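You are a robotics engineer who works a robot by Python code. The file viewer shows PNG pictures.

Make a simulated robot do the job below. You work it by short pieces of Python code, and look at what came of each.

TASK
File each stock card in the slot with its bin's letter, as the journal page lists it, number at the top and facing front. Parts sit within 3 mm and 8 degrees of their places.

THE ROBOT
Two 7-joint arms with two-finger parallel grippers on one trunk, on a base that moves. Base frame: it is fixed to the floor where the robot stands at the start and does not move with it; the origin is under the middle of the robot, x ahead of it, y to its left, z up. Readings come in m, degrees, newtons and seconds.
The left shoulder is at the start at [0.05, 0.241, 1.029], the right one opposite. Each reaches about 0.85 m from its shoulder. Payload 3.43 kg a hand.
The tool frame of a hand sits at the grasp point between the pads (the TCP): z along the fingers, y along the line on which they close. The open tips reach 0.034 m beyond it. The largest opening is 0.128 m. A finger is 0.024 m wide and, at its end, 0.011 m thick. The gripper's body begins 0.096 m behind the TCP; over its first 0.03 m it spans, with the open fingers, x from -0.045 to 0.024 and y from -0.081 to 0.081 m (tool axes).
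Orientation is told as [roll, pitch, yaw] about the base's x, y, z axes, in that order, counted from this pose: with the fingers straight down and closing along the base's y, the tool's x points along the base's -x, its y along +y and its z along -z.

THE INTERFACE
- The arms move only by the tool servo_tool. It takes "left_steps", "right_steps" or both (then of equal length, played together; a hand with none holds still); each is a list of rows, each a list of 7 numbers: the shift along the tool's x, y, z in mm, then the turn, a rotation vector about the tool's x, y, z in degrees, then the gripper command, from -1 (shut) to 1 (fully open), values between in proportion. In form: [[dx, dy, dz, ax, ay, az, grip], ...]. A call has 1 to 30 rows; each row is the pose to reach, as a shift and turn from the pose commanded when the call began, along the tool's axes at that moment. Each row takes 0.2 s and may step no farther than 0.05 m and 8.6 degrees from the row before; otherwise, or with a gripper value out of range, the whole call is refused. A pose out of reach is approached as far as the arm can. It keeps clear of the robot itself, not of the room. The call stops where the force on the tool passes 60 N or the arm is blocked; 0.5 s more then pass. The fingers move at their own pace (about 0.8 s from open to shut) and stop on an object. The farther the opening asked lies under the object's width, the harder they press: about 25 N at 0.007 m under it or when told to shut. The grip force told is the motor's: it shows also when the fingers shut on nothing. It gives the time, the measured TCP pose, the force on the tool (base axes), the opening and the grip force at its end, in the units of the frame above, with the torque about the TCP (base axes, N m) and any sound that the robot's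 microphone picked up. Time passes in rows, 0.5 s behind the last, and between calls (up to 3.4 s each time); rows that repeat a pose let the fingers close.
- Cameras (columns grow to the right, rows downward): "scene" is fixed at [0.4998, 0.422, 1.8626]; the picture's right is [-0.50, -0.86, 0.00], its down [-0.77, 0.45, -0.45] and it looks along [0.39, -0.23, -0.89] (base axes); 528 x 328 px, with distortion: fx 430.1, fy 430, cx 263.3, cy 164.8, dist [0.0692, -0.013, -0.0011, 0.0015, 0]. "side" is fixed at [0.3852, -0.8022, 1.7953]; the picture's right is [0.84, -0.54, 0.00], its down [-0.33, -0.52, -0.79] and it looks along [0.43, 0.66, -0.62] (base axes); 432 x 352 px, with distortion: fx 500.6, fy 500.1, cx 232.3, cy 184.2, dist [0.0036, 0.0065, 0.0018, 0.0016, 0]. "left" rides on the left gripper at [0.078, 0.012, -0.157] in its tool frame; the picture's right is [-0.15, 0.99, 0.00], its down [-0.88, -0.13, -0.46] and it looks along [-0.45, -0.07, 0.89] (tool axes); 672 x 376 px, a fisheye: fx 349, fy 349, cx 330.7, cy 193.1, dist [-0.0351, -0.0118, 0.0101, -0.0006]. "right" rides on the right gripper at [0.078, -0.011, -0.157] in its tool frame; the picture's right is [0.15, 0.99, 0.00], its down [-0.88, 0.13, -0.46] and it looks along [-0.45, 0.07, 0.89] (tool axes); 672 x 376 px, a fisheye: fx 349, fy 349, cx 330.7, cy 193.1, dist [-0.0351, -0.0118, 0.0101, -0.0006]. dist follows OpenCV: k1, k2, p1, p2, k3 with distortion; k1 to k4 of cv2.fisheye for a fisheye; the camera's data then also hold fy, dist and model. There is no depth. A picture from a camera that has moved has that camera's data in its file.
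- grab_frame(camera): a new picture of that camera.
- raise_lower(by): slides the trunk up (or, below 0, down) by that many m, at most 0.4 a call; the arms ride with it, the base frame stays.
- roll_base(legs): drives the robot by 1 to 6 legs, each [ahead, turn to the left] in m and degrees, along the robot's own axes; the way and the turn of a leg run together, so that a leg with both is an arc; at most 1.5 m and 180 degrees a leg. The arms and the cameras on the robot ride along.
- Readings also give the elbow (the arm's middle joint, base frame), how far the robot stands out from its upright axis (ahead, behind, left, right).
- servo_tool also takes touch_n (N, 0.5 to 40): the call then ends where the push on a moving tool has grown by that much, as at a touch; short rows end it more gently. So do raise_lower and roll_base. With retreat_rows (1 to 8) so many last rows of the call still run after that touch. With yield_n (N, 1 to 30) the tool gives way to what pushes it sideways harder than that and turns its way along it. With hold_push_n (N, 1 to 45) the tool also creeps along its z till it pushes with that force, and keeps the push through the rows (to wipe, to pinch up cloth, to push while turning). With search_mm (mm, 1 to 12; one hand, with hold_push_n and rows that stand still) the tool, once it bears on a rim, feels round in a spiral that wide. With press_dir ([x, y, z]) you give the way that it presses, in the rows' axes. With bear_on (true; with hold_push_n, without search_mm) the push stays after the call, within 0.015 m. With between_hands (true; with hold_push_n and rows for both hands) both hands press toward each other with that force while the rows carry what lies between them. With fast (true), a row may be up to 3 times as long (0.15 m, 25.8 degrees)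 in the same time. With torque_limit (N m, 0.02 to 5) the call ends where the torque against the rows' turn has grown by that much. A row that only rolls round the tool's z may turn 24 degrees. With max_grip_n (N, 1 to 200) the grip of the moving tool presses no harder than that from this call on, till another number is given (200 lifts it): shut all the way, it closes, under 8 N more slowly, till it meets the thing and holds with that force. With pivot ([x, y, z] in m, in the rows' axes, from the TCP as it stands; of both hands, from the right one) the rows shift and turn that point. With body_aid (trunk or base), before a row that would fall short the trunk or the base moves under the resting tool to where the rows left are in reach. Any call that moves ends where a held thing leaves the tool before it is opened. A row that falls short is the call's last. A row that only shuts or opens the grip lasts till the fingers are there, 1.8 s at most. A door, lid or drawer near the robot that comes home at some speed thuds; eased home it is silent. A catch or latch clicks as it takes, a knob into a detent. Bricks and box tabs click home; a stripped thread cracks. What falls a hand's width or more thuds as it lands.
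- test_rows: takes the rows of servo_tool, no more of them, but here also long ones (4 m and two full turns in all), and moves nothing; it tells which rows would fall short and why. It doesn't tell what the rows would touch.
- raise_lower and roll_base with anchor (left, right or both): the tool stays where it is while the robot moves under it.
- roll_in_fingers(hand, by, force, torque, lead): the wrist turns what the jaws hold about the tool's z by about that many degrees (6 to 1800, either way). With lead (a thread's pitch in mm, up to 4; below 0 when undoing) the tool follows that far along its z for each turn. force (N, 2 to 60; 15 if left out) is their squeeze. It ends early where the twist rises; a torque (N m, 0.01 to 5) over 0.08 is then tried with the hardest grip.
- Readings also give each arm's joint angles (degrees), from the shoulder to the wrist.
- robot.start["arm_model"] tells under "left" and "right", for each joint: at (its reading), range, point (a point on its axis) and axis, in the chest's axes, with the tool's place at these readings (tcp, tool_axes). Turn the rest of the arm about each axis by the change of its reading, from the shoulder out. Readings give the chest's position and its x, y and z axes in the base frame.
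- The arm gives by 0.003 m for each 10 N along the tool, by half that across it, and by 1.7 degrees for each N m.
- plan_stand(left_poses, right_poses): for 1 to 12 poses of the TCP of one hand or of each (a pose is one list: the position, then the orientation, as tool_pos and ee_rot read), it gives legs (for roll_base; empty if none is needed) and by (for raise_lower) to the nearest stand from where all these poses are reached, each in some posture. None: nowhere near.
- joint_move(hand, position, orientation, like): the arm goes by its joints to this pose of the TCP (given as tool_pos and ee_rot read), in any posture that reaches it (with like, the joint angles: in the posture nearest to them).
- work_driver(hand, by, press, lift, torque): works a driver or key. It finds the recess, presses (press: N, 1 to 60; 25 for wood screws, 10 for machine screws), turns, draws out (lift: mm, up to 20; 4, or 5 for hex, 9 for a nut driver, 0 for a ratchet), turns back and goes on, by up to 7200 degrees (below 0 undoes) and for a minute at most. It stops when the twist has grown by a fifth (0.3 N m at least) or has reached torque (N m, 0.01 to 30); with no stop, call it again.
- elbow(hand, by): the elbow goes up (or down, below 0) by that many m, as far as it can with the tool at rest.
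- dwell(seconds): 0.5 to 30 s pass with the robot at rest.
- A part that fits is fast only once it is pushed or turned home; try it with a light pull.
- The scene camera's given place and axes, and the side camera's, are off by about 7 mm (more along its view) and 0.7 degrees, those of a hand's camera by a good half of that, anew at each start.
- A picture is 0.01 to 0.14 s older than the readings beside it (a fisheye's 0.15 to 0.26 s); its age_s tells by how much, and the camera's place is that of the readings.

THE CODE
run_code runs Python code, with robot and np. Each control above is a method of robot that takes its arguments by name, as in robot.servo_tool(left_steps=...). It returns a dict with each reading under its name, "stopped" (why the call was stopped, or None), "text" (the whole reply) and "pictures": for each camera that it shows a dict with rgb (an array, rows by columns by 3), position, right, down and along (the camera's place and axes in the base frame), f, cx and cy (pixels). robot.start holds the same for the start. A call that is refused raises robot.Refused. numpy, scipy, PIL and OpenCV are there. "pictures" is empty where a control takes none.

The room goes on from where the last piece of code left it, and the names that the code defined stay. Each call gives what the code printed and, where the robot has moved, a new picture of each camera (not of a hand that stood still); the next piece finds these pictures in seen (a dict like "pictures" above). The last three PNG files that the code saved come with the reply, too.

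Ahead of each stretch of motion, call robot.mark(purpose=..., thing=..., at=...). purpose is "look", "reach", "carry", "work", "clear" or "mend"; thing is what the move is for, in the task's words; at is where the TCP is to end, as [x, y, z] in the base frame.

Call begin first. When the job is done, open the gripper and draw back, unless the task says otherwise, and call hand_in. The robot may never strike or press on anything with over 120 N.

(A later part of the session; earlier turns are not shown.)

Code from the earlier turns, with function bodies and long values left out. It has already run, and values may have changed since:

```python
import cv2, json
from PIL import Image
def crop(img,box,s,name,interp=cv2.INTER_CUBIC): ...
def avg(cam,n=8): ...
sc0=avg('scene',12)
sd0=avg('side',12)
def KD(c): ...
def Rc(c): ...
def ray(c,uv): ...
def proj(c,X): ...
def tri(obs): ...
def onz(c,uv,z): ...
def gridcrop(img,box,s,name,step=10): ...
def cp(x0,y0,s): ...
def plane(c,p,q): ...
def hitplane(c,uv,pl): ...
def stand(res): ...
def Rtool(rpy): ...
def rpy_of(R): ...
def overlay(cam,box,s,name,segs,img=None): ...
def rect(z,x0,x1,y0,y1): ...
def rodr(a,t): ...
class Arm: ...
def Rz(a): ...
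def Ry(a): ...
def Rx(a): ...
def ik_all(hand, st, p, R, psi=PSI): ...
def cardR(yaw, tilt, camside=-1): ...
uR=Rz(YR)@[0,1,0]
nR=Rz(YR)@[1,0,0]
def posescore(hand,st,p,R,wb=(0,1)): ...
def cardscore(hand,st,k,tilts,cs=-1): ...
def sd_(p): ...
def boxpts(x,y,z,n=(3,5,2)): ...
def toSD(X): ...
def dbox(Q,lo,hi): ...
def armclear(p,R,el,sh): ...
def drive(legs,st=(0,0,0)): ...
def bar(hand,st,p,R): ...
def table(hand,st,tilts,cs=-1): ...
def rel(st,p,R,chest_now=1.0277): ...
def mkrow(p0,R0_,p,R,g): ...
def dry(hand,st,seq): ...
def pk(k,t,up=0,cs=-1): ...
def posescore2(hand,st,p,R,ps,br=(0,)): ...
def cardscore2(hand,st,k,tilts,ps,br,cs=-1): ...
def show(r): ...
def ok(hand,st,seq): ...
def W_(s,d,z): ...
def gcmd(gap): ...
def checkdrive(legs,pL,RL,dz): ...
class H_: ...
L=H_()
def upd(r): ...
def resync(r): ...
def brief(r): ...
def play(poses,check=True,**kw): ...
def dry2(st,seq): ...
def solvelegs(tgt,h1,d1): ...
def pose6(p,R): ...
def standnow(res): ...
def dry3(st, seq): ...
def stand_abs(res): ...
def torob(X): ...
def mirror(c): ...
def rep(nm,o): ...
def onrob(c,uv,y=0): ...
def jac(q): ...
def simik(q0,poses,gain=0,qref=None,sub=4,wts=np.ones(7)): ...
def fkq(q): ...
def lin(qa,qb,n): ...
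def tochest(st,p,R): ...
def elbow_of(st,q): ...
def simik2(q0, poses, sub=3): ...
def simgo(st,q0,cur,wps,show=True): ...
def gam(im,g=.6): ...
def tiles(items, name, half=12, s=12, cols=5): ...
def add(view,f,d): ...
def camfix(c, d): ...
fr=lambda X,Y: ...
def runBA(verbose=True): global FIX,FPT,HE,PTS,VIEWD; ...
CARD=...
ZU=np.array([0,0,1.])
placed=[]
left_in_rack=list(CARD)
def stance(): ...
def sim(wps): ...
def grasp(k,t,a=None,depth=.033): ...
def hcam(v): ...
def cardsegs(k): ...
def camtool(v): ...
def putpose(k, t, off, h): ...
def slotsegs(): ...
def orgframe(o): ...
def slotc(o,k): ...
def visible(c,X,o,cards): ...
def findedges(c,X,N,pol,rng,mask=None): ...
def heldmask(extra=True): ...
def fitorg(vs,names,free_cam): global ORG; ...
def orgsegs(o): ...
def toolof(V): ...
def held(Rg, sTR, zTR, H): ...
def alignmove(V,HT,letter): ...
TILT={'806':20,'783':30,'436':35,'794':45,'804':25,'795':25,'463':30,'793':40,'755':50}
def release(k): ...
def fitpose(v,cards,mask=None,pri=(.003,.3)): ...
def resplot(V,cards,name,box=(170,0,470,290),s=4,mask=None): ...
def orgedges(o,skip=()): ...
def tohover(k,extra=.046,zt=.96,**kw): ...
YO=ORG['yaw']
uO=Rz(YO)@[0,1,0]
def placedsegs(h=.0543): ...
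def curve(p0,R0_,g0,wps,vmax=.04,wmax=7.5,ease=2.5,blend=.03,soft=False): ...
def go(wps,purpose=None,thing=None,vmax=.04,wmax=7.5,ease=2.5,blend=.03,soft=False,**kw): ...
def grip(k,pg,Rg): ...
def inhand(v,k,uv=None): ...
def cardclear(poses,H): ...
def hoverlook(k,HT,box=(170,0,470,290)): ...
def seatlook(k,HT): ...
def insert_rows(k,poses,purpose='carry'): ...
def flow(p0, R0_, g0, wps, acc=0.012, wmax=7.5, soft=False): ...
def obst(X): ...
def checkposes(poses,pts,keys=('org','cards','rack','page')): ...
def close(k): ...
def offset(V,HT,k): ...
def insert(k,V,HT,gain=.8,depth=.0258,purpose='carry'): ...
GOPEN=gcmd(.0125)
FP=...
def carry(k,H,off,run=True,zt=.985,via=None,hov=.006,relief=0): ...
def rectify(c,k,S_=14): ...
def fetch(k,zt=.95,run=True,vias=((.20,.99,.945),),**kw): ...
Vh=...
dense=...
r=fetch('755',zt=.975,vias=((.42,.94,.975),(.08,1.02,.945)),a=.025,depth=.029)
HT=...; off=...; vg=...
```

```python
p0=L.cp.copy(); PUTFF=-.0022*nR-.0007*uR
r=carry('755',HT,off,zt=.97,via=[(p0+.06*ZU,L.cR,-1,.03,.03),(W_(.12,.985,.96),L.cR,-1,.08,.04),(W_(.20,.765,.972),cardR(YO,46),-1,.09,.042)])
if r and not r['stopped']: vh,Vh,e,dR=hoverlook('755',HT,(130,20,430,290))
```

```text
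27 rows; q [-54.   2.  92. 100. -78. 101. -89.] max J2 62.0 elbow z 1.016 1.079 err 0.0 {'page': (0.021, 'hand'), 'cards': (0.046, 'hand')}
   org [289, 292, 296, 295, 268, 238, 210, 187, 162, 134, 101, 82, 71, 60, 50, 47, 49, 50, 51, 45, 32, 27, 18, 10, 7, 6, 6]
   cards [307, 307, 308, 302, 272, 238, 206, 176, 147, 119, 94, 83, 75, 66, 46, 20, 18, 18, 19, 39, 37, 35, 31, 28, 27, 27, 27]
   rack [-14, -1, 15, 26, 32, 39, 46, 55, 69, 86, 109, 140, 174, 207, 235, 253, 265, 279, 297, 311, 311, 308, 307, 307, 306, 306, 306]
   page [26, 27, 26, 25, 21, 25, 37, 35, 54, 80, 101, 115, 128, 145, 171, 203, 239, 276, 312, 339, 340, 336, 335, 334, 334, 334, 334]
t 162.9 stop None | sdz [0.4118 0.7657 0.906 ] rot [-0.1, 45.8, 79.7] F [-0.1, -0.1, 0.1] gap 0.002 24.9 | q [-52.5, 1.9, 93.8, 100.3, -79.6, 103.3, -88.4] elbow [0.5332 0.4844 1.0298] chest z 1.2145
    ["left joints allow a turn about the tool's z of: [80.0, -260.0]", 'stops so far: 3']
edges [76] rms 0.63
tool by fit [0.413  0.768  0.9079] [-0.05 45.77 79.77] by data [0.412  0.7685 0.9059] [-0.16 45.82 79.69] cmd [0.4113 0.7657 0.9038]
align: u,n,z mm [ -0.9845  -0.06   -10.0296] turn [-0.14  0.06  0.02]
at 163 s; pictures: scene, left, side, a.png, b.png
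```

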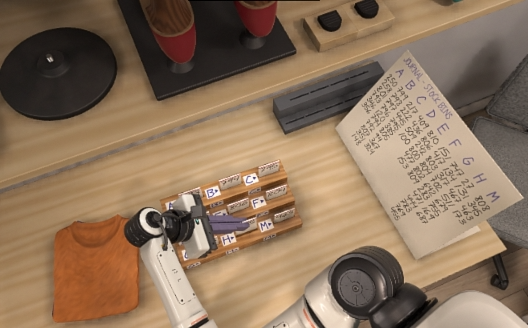

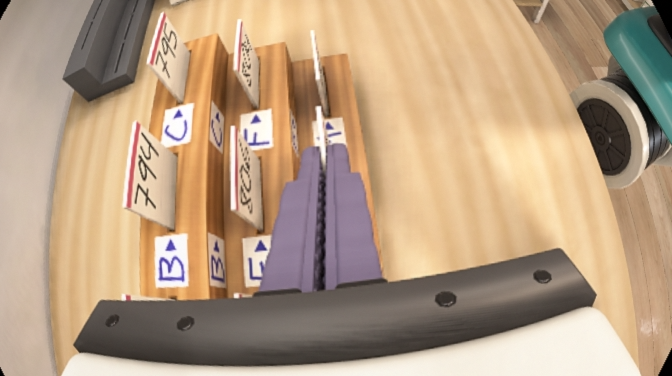

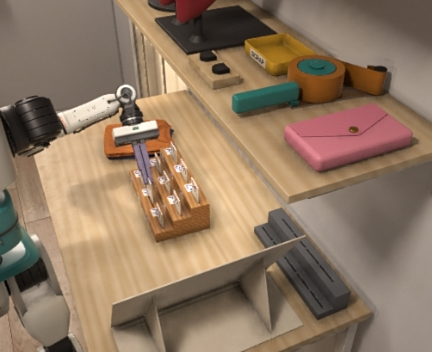

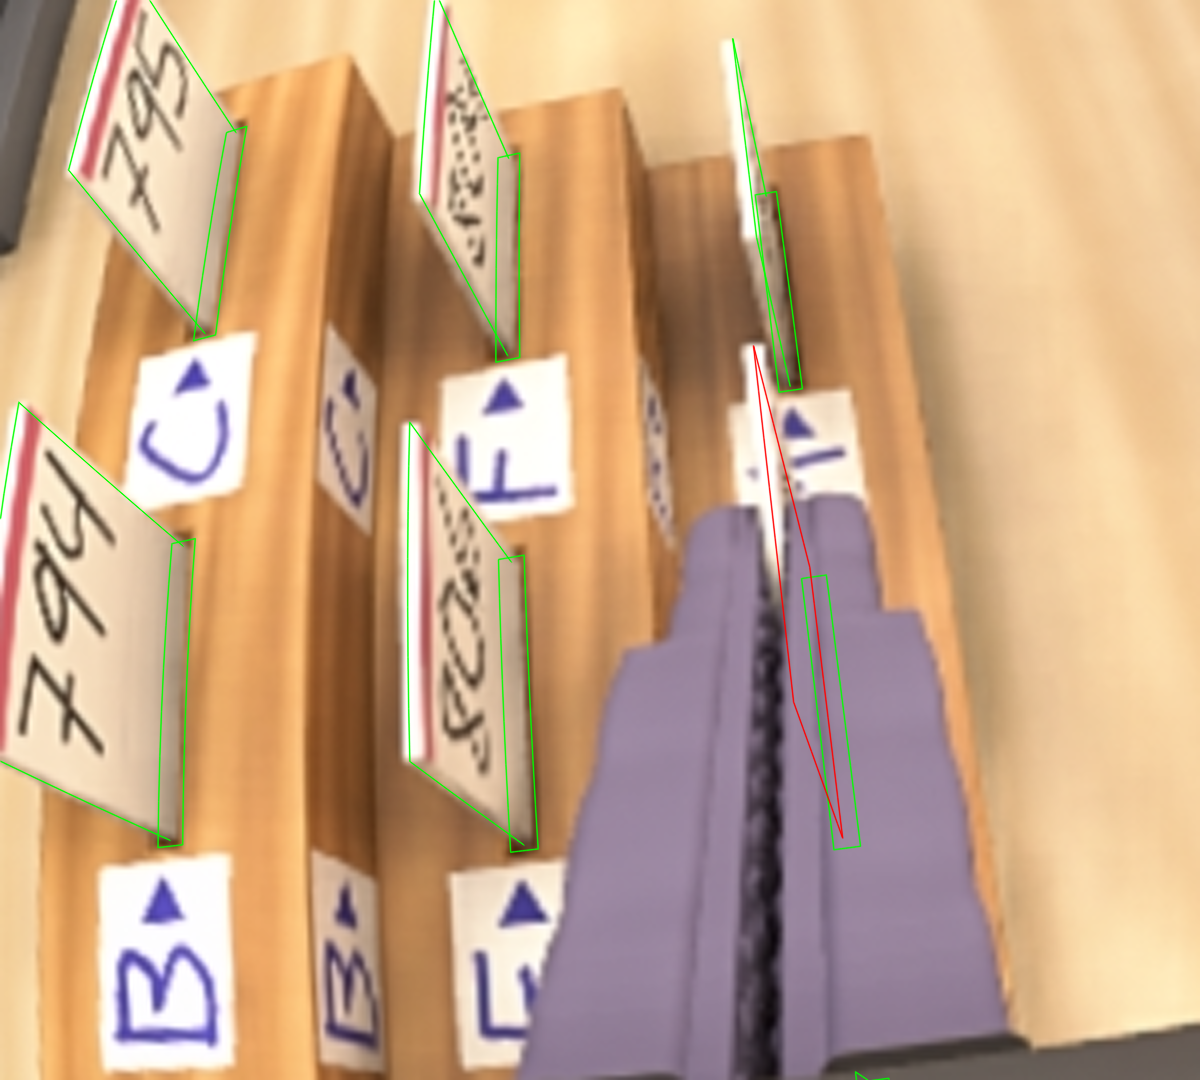

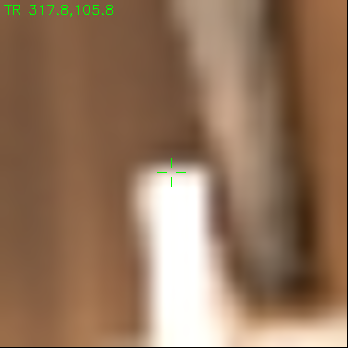

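```python
HT=HT+(-.0002*uO)@L.cR
r=insert('755',Vh,HT,gain=.8); vs,Vs,e2=seatlook('755',HT)
```

```text
offset u,n,z [-1.002  -0.1044 -9.9639]
t 165.6 stop None | sdz [0.4121 0.768  0.872 ] rot [-0.1, 46.0, 79.8] F [-0.1, 0.5, 1.6] gap 0.002 25.2 | q [-49.7, 1.4, 91.3, 96.8, -83.7, 101.9, -92.8] elbow [0.5245 0.4835 1.015 ] chest z 1.2151
    ["left joints allow a turn about the tool's z of: [80.0, -270.0]", 'stops so far: 3']
went down 0.03400000000000003 of 0.035763907796115116
edges [84] rms 0.61
align: u,n,z mm [ 0.6014 -0.4798 24.9275] turn [-0.05  0.1   0.11]
at 166 s; pictures: scene, left, side, b.png
```

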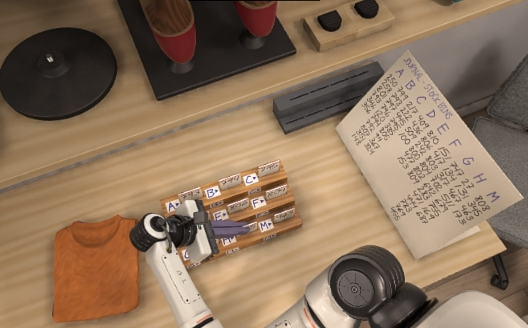

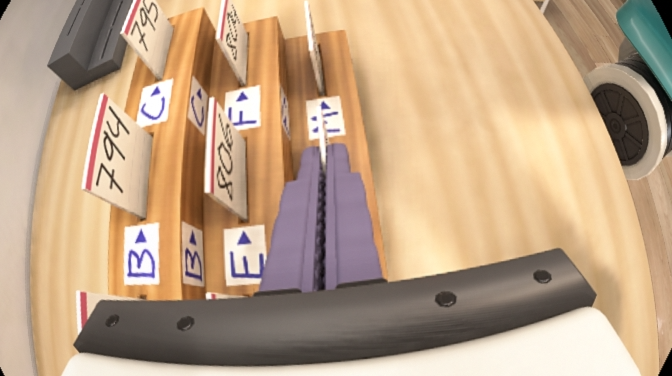

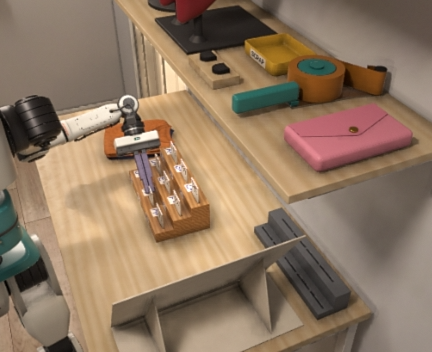

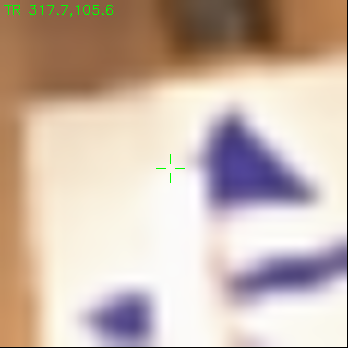

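```python
r=release('755'); p0=L.cp.copy()
for tgt,t in (((.50,.69,.985),40),((.48,.70,.98),40),((.46,.72,.98),40)):
    wps=[(p0+.042*ZU,L.cR,GOPEN,.005,.025),(p0+.075*ZU,L.cR,GOPEN,.03,.035),(W_(*tgt),cardR(YO,t),1.0,0,.03)]
    poses=flow(L.cp,L.cR,GOPEN,wps,soft=True); good=checkposes(poses,FP)
    t_=robot.test_rows(left_steps=[mkrow(L.cp,L.cR,*q) for q in poses])['text']; print(tgt,good,t_[:80],[round(q[2],2) for q in poses],[round(q[0][2],3) for q in poses])
    if good and 'every row' in t_: break
robot.mark(purpose='clear',thing='stock cards',at=[float(v) for v in poses[-1][0]])
r=play(poses)
```

```text
t 166.3 stop None | sdz [0.4094 0.767  0.8704] rot [-0.1, 46.0, 79.8] F [0.0, 0.5, -0.9] gap 0.0131 0.0 | q [-49.7, 1.4, 91.2, 96.8, -83.8, 101.8, -93.0] elbow [0.5245 0.4835 1.015 ] chest z 1.2151
    ["left joints allow a turn about the tool's z of: [80.0, -270.0]", 'stops so far: 3']
12 rows; q [-64.  -7. 107. 103. -71. 115. -92.] max J2 2.0 elbow z 1.015 1.083 err 0.0 {'cards': (0.025, 'hand')}
   org [12, 19, 41, 68, 86, 103, 119, 132, 139, 141, 142, 142]
   cards [13, 13, 19, 42, 54, 70, 82, 94, 101, 103, 104, 104]
(0.5, 0.69, 0.985) True every row is in reach [-0.8, -0.8, -0.8, -0.8, -0.31, 0.11, 0.5, 0.78, 0.94, 1.0, 1.0, 1.0] [np.float64(0.874), np.float64(0.89), np.float64(0.914), np.float64(0.941), np.float64(0.955), np.float64(0.964), np.float64(0.973), np.float64(0.98), np.float64(0.984), np.float64(0.985), np.float64(0.985), np.float64(0.985)]
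t 168.8 stop None | sdz [0.5001 0.6905 0.987 ] rot [-0.3, 40.1, 79.7] F [-0.6, 0.7, -0.4] gap 0.1275 0.0 | q [-63.8, -7.1, 107.4, 102.6, -71.0, 115.1, -92.1] elbow [0.56   0.4274 1.0801] chest z 1.2146
    ["left joints allow a turn about the tool's z of: [80.0, -260.0]", 'stops so far: 3']
at 169 s; pictures: scene, left, side
```

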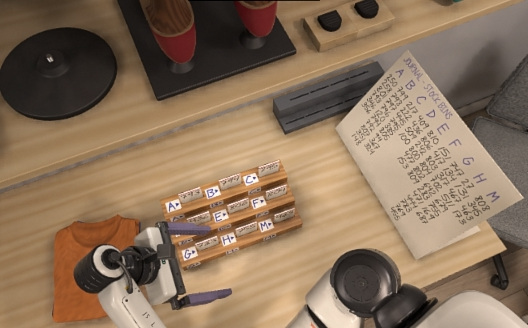

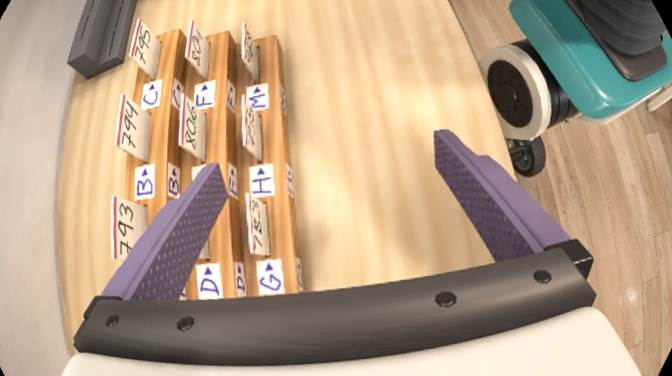

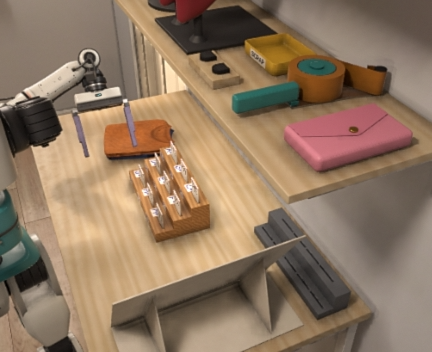

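```python
vf=avg('left',8); m=np.zeros((376,672),np.uint8)
cv2.fillPoly(m,[np.int32([(212,158),(232,195),(185,302),(100,302),(150,205)]),np.int32([(60,376),(85,292),(585,236),(672,376)])],1)
Vf=fitpose(vf,tuple(placed),mask=m,pri=(.002,.2))
overlay(Vf,(95,5,310,300),4.5,'a.png',placedsegs())
sf=avg('scene',8); df=avg('side',8)
overlay(camfix(sf,FIX['scene']),(155,150,310,275),8,'b.png',[])
def diff(a,b):
    a=a['rgbf']/a['rgbf'].mean(); b=b['rgbf']/b['rgbf'].mean(); return np.clip(np.abs(a-b).mean(2)*400,0,255).astype(np.uint8)
d1=diff(sf,sc0); d2=diff(df,sd0)
Image.fromarray(cv2.resize(np.hstack([np.pad(d1,((0,24),(0,0))),d2]),None,fx=1.5,fy=1.5)).save('c.png')
print(placed,left_in_rack)
```

```text
edges [115] rms 0.66
['E', 'G', 'D', 'B', 'F', 'C', 'M', 'A', 'H'] []
at 169 s; pictures: a.png, b.png, c.png
```

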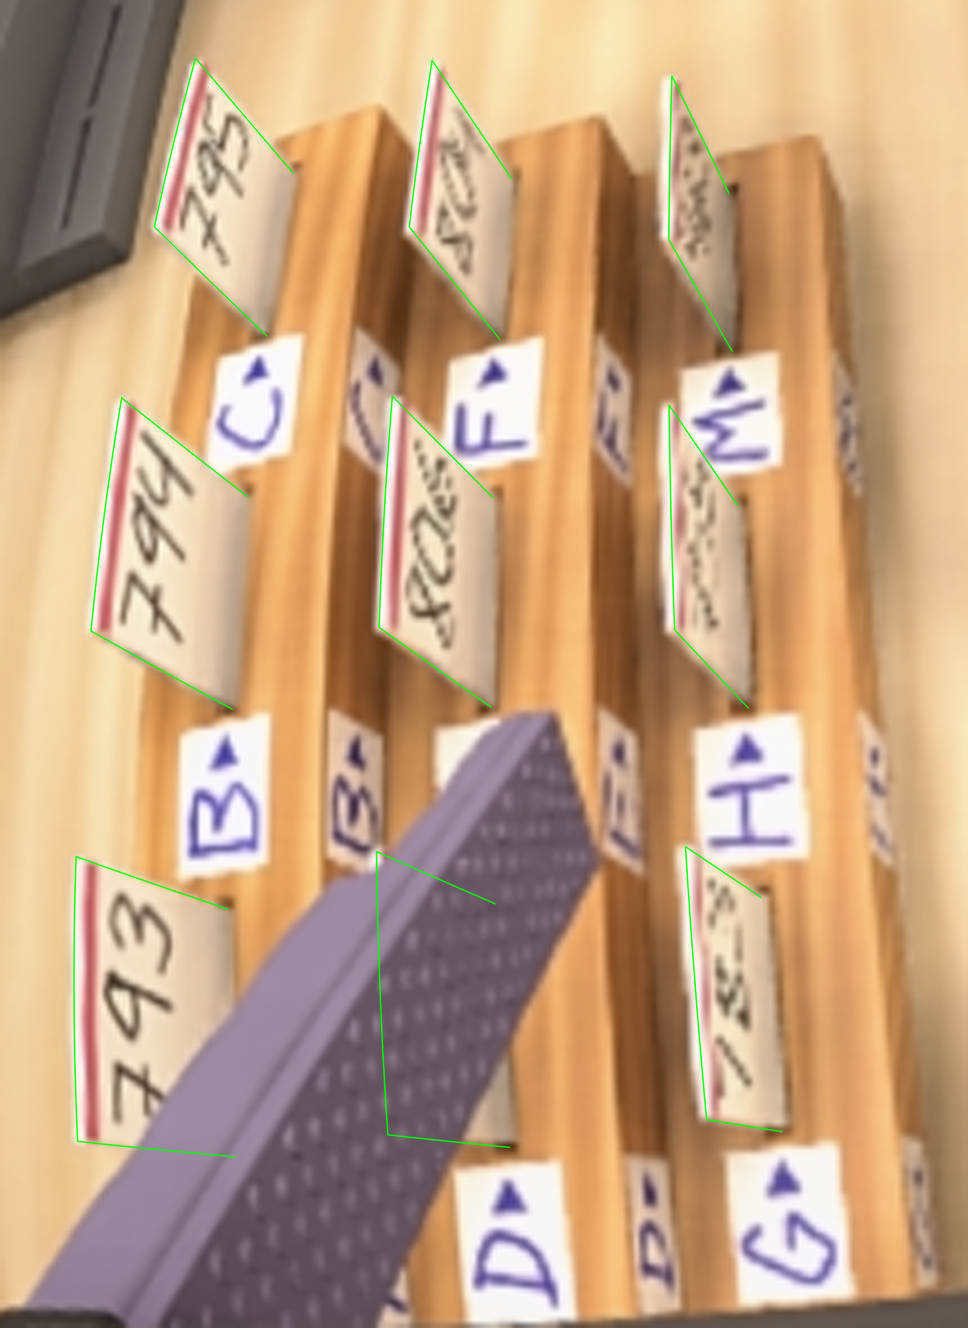

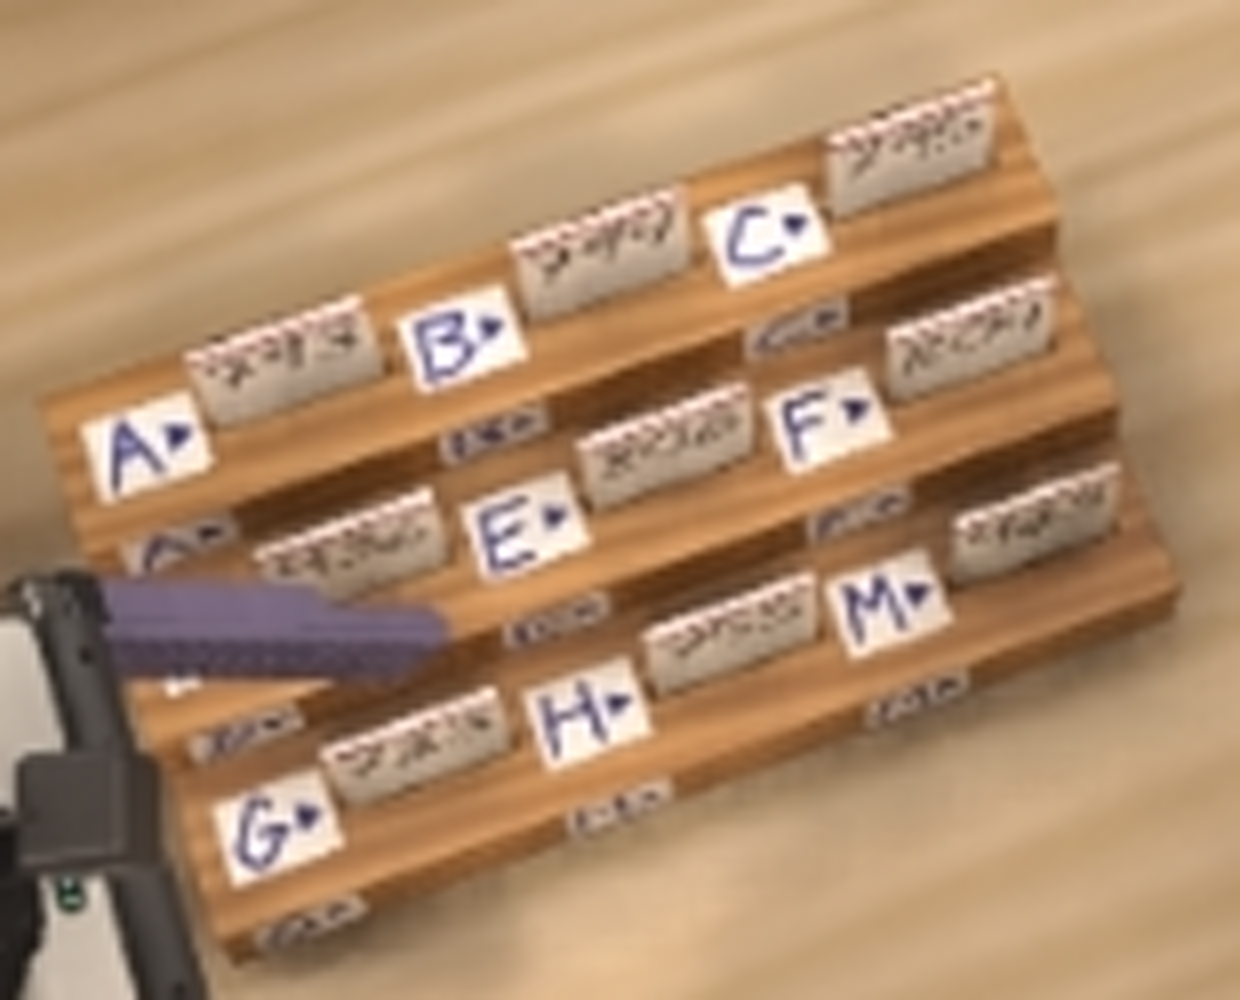

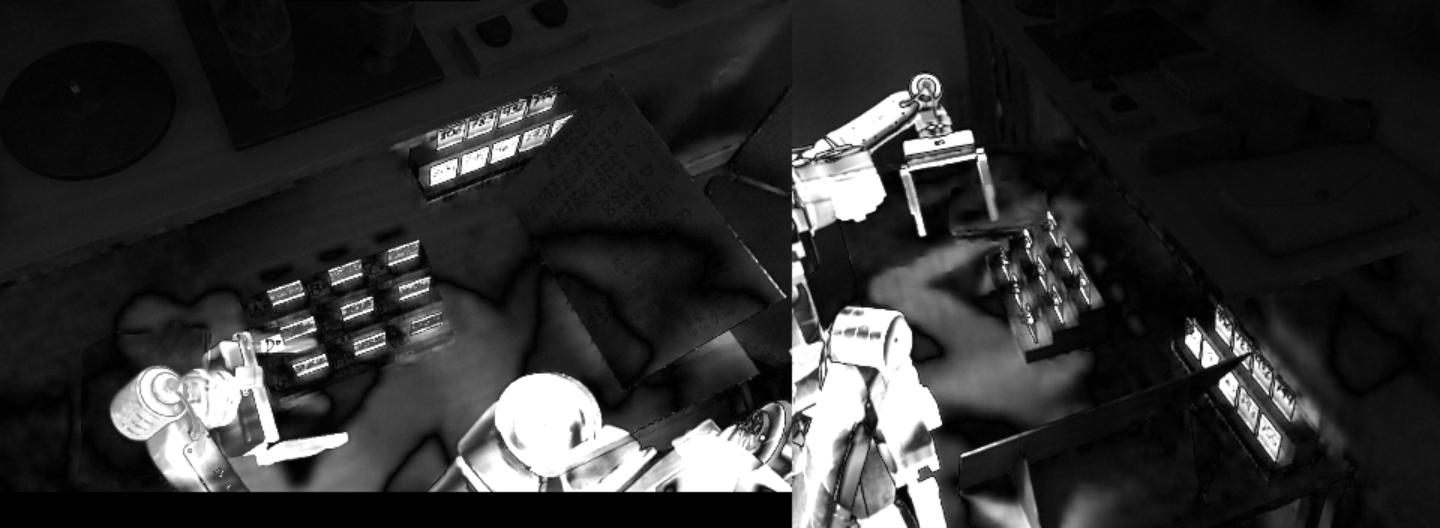

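Request:
hand_in()

```text
Handed in.
```

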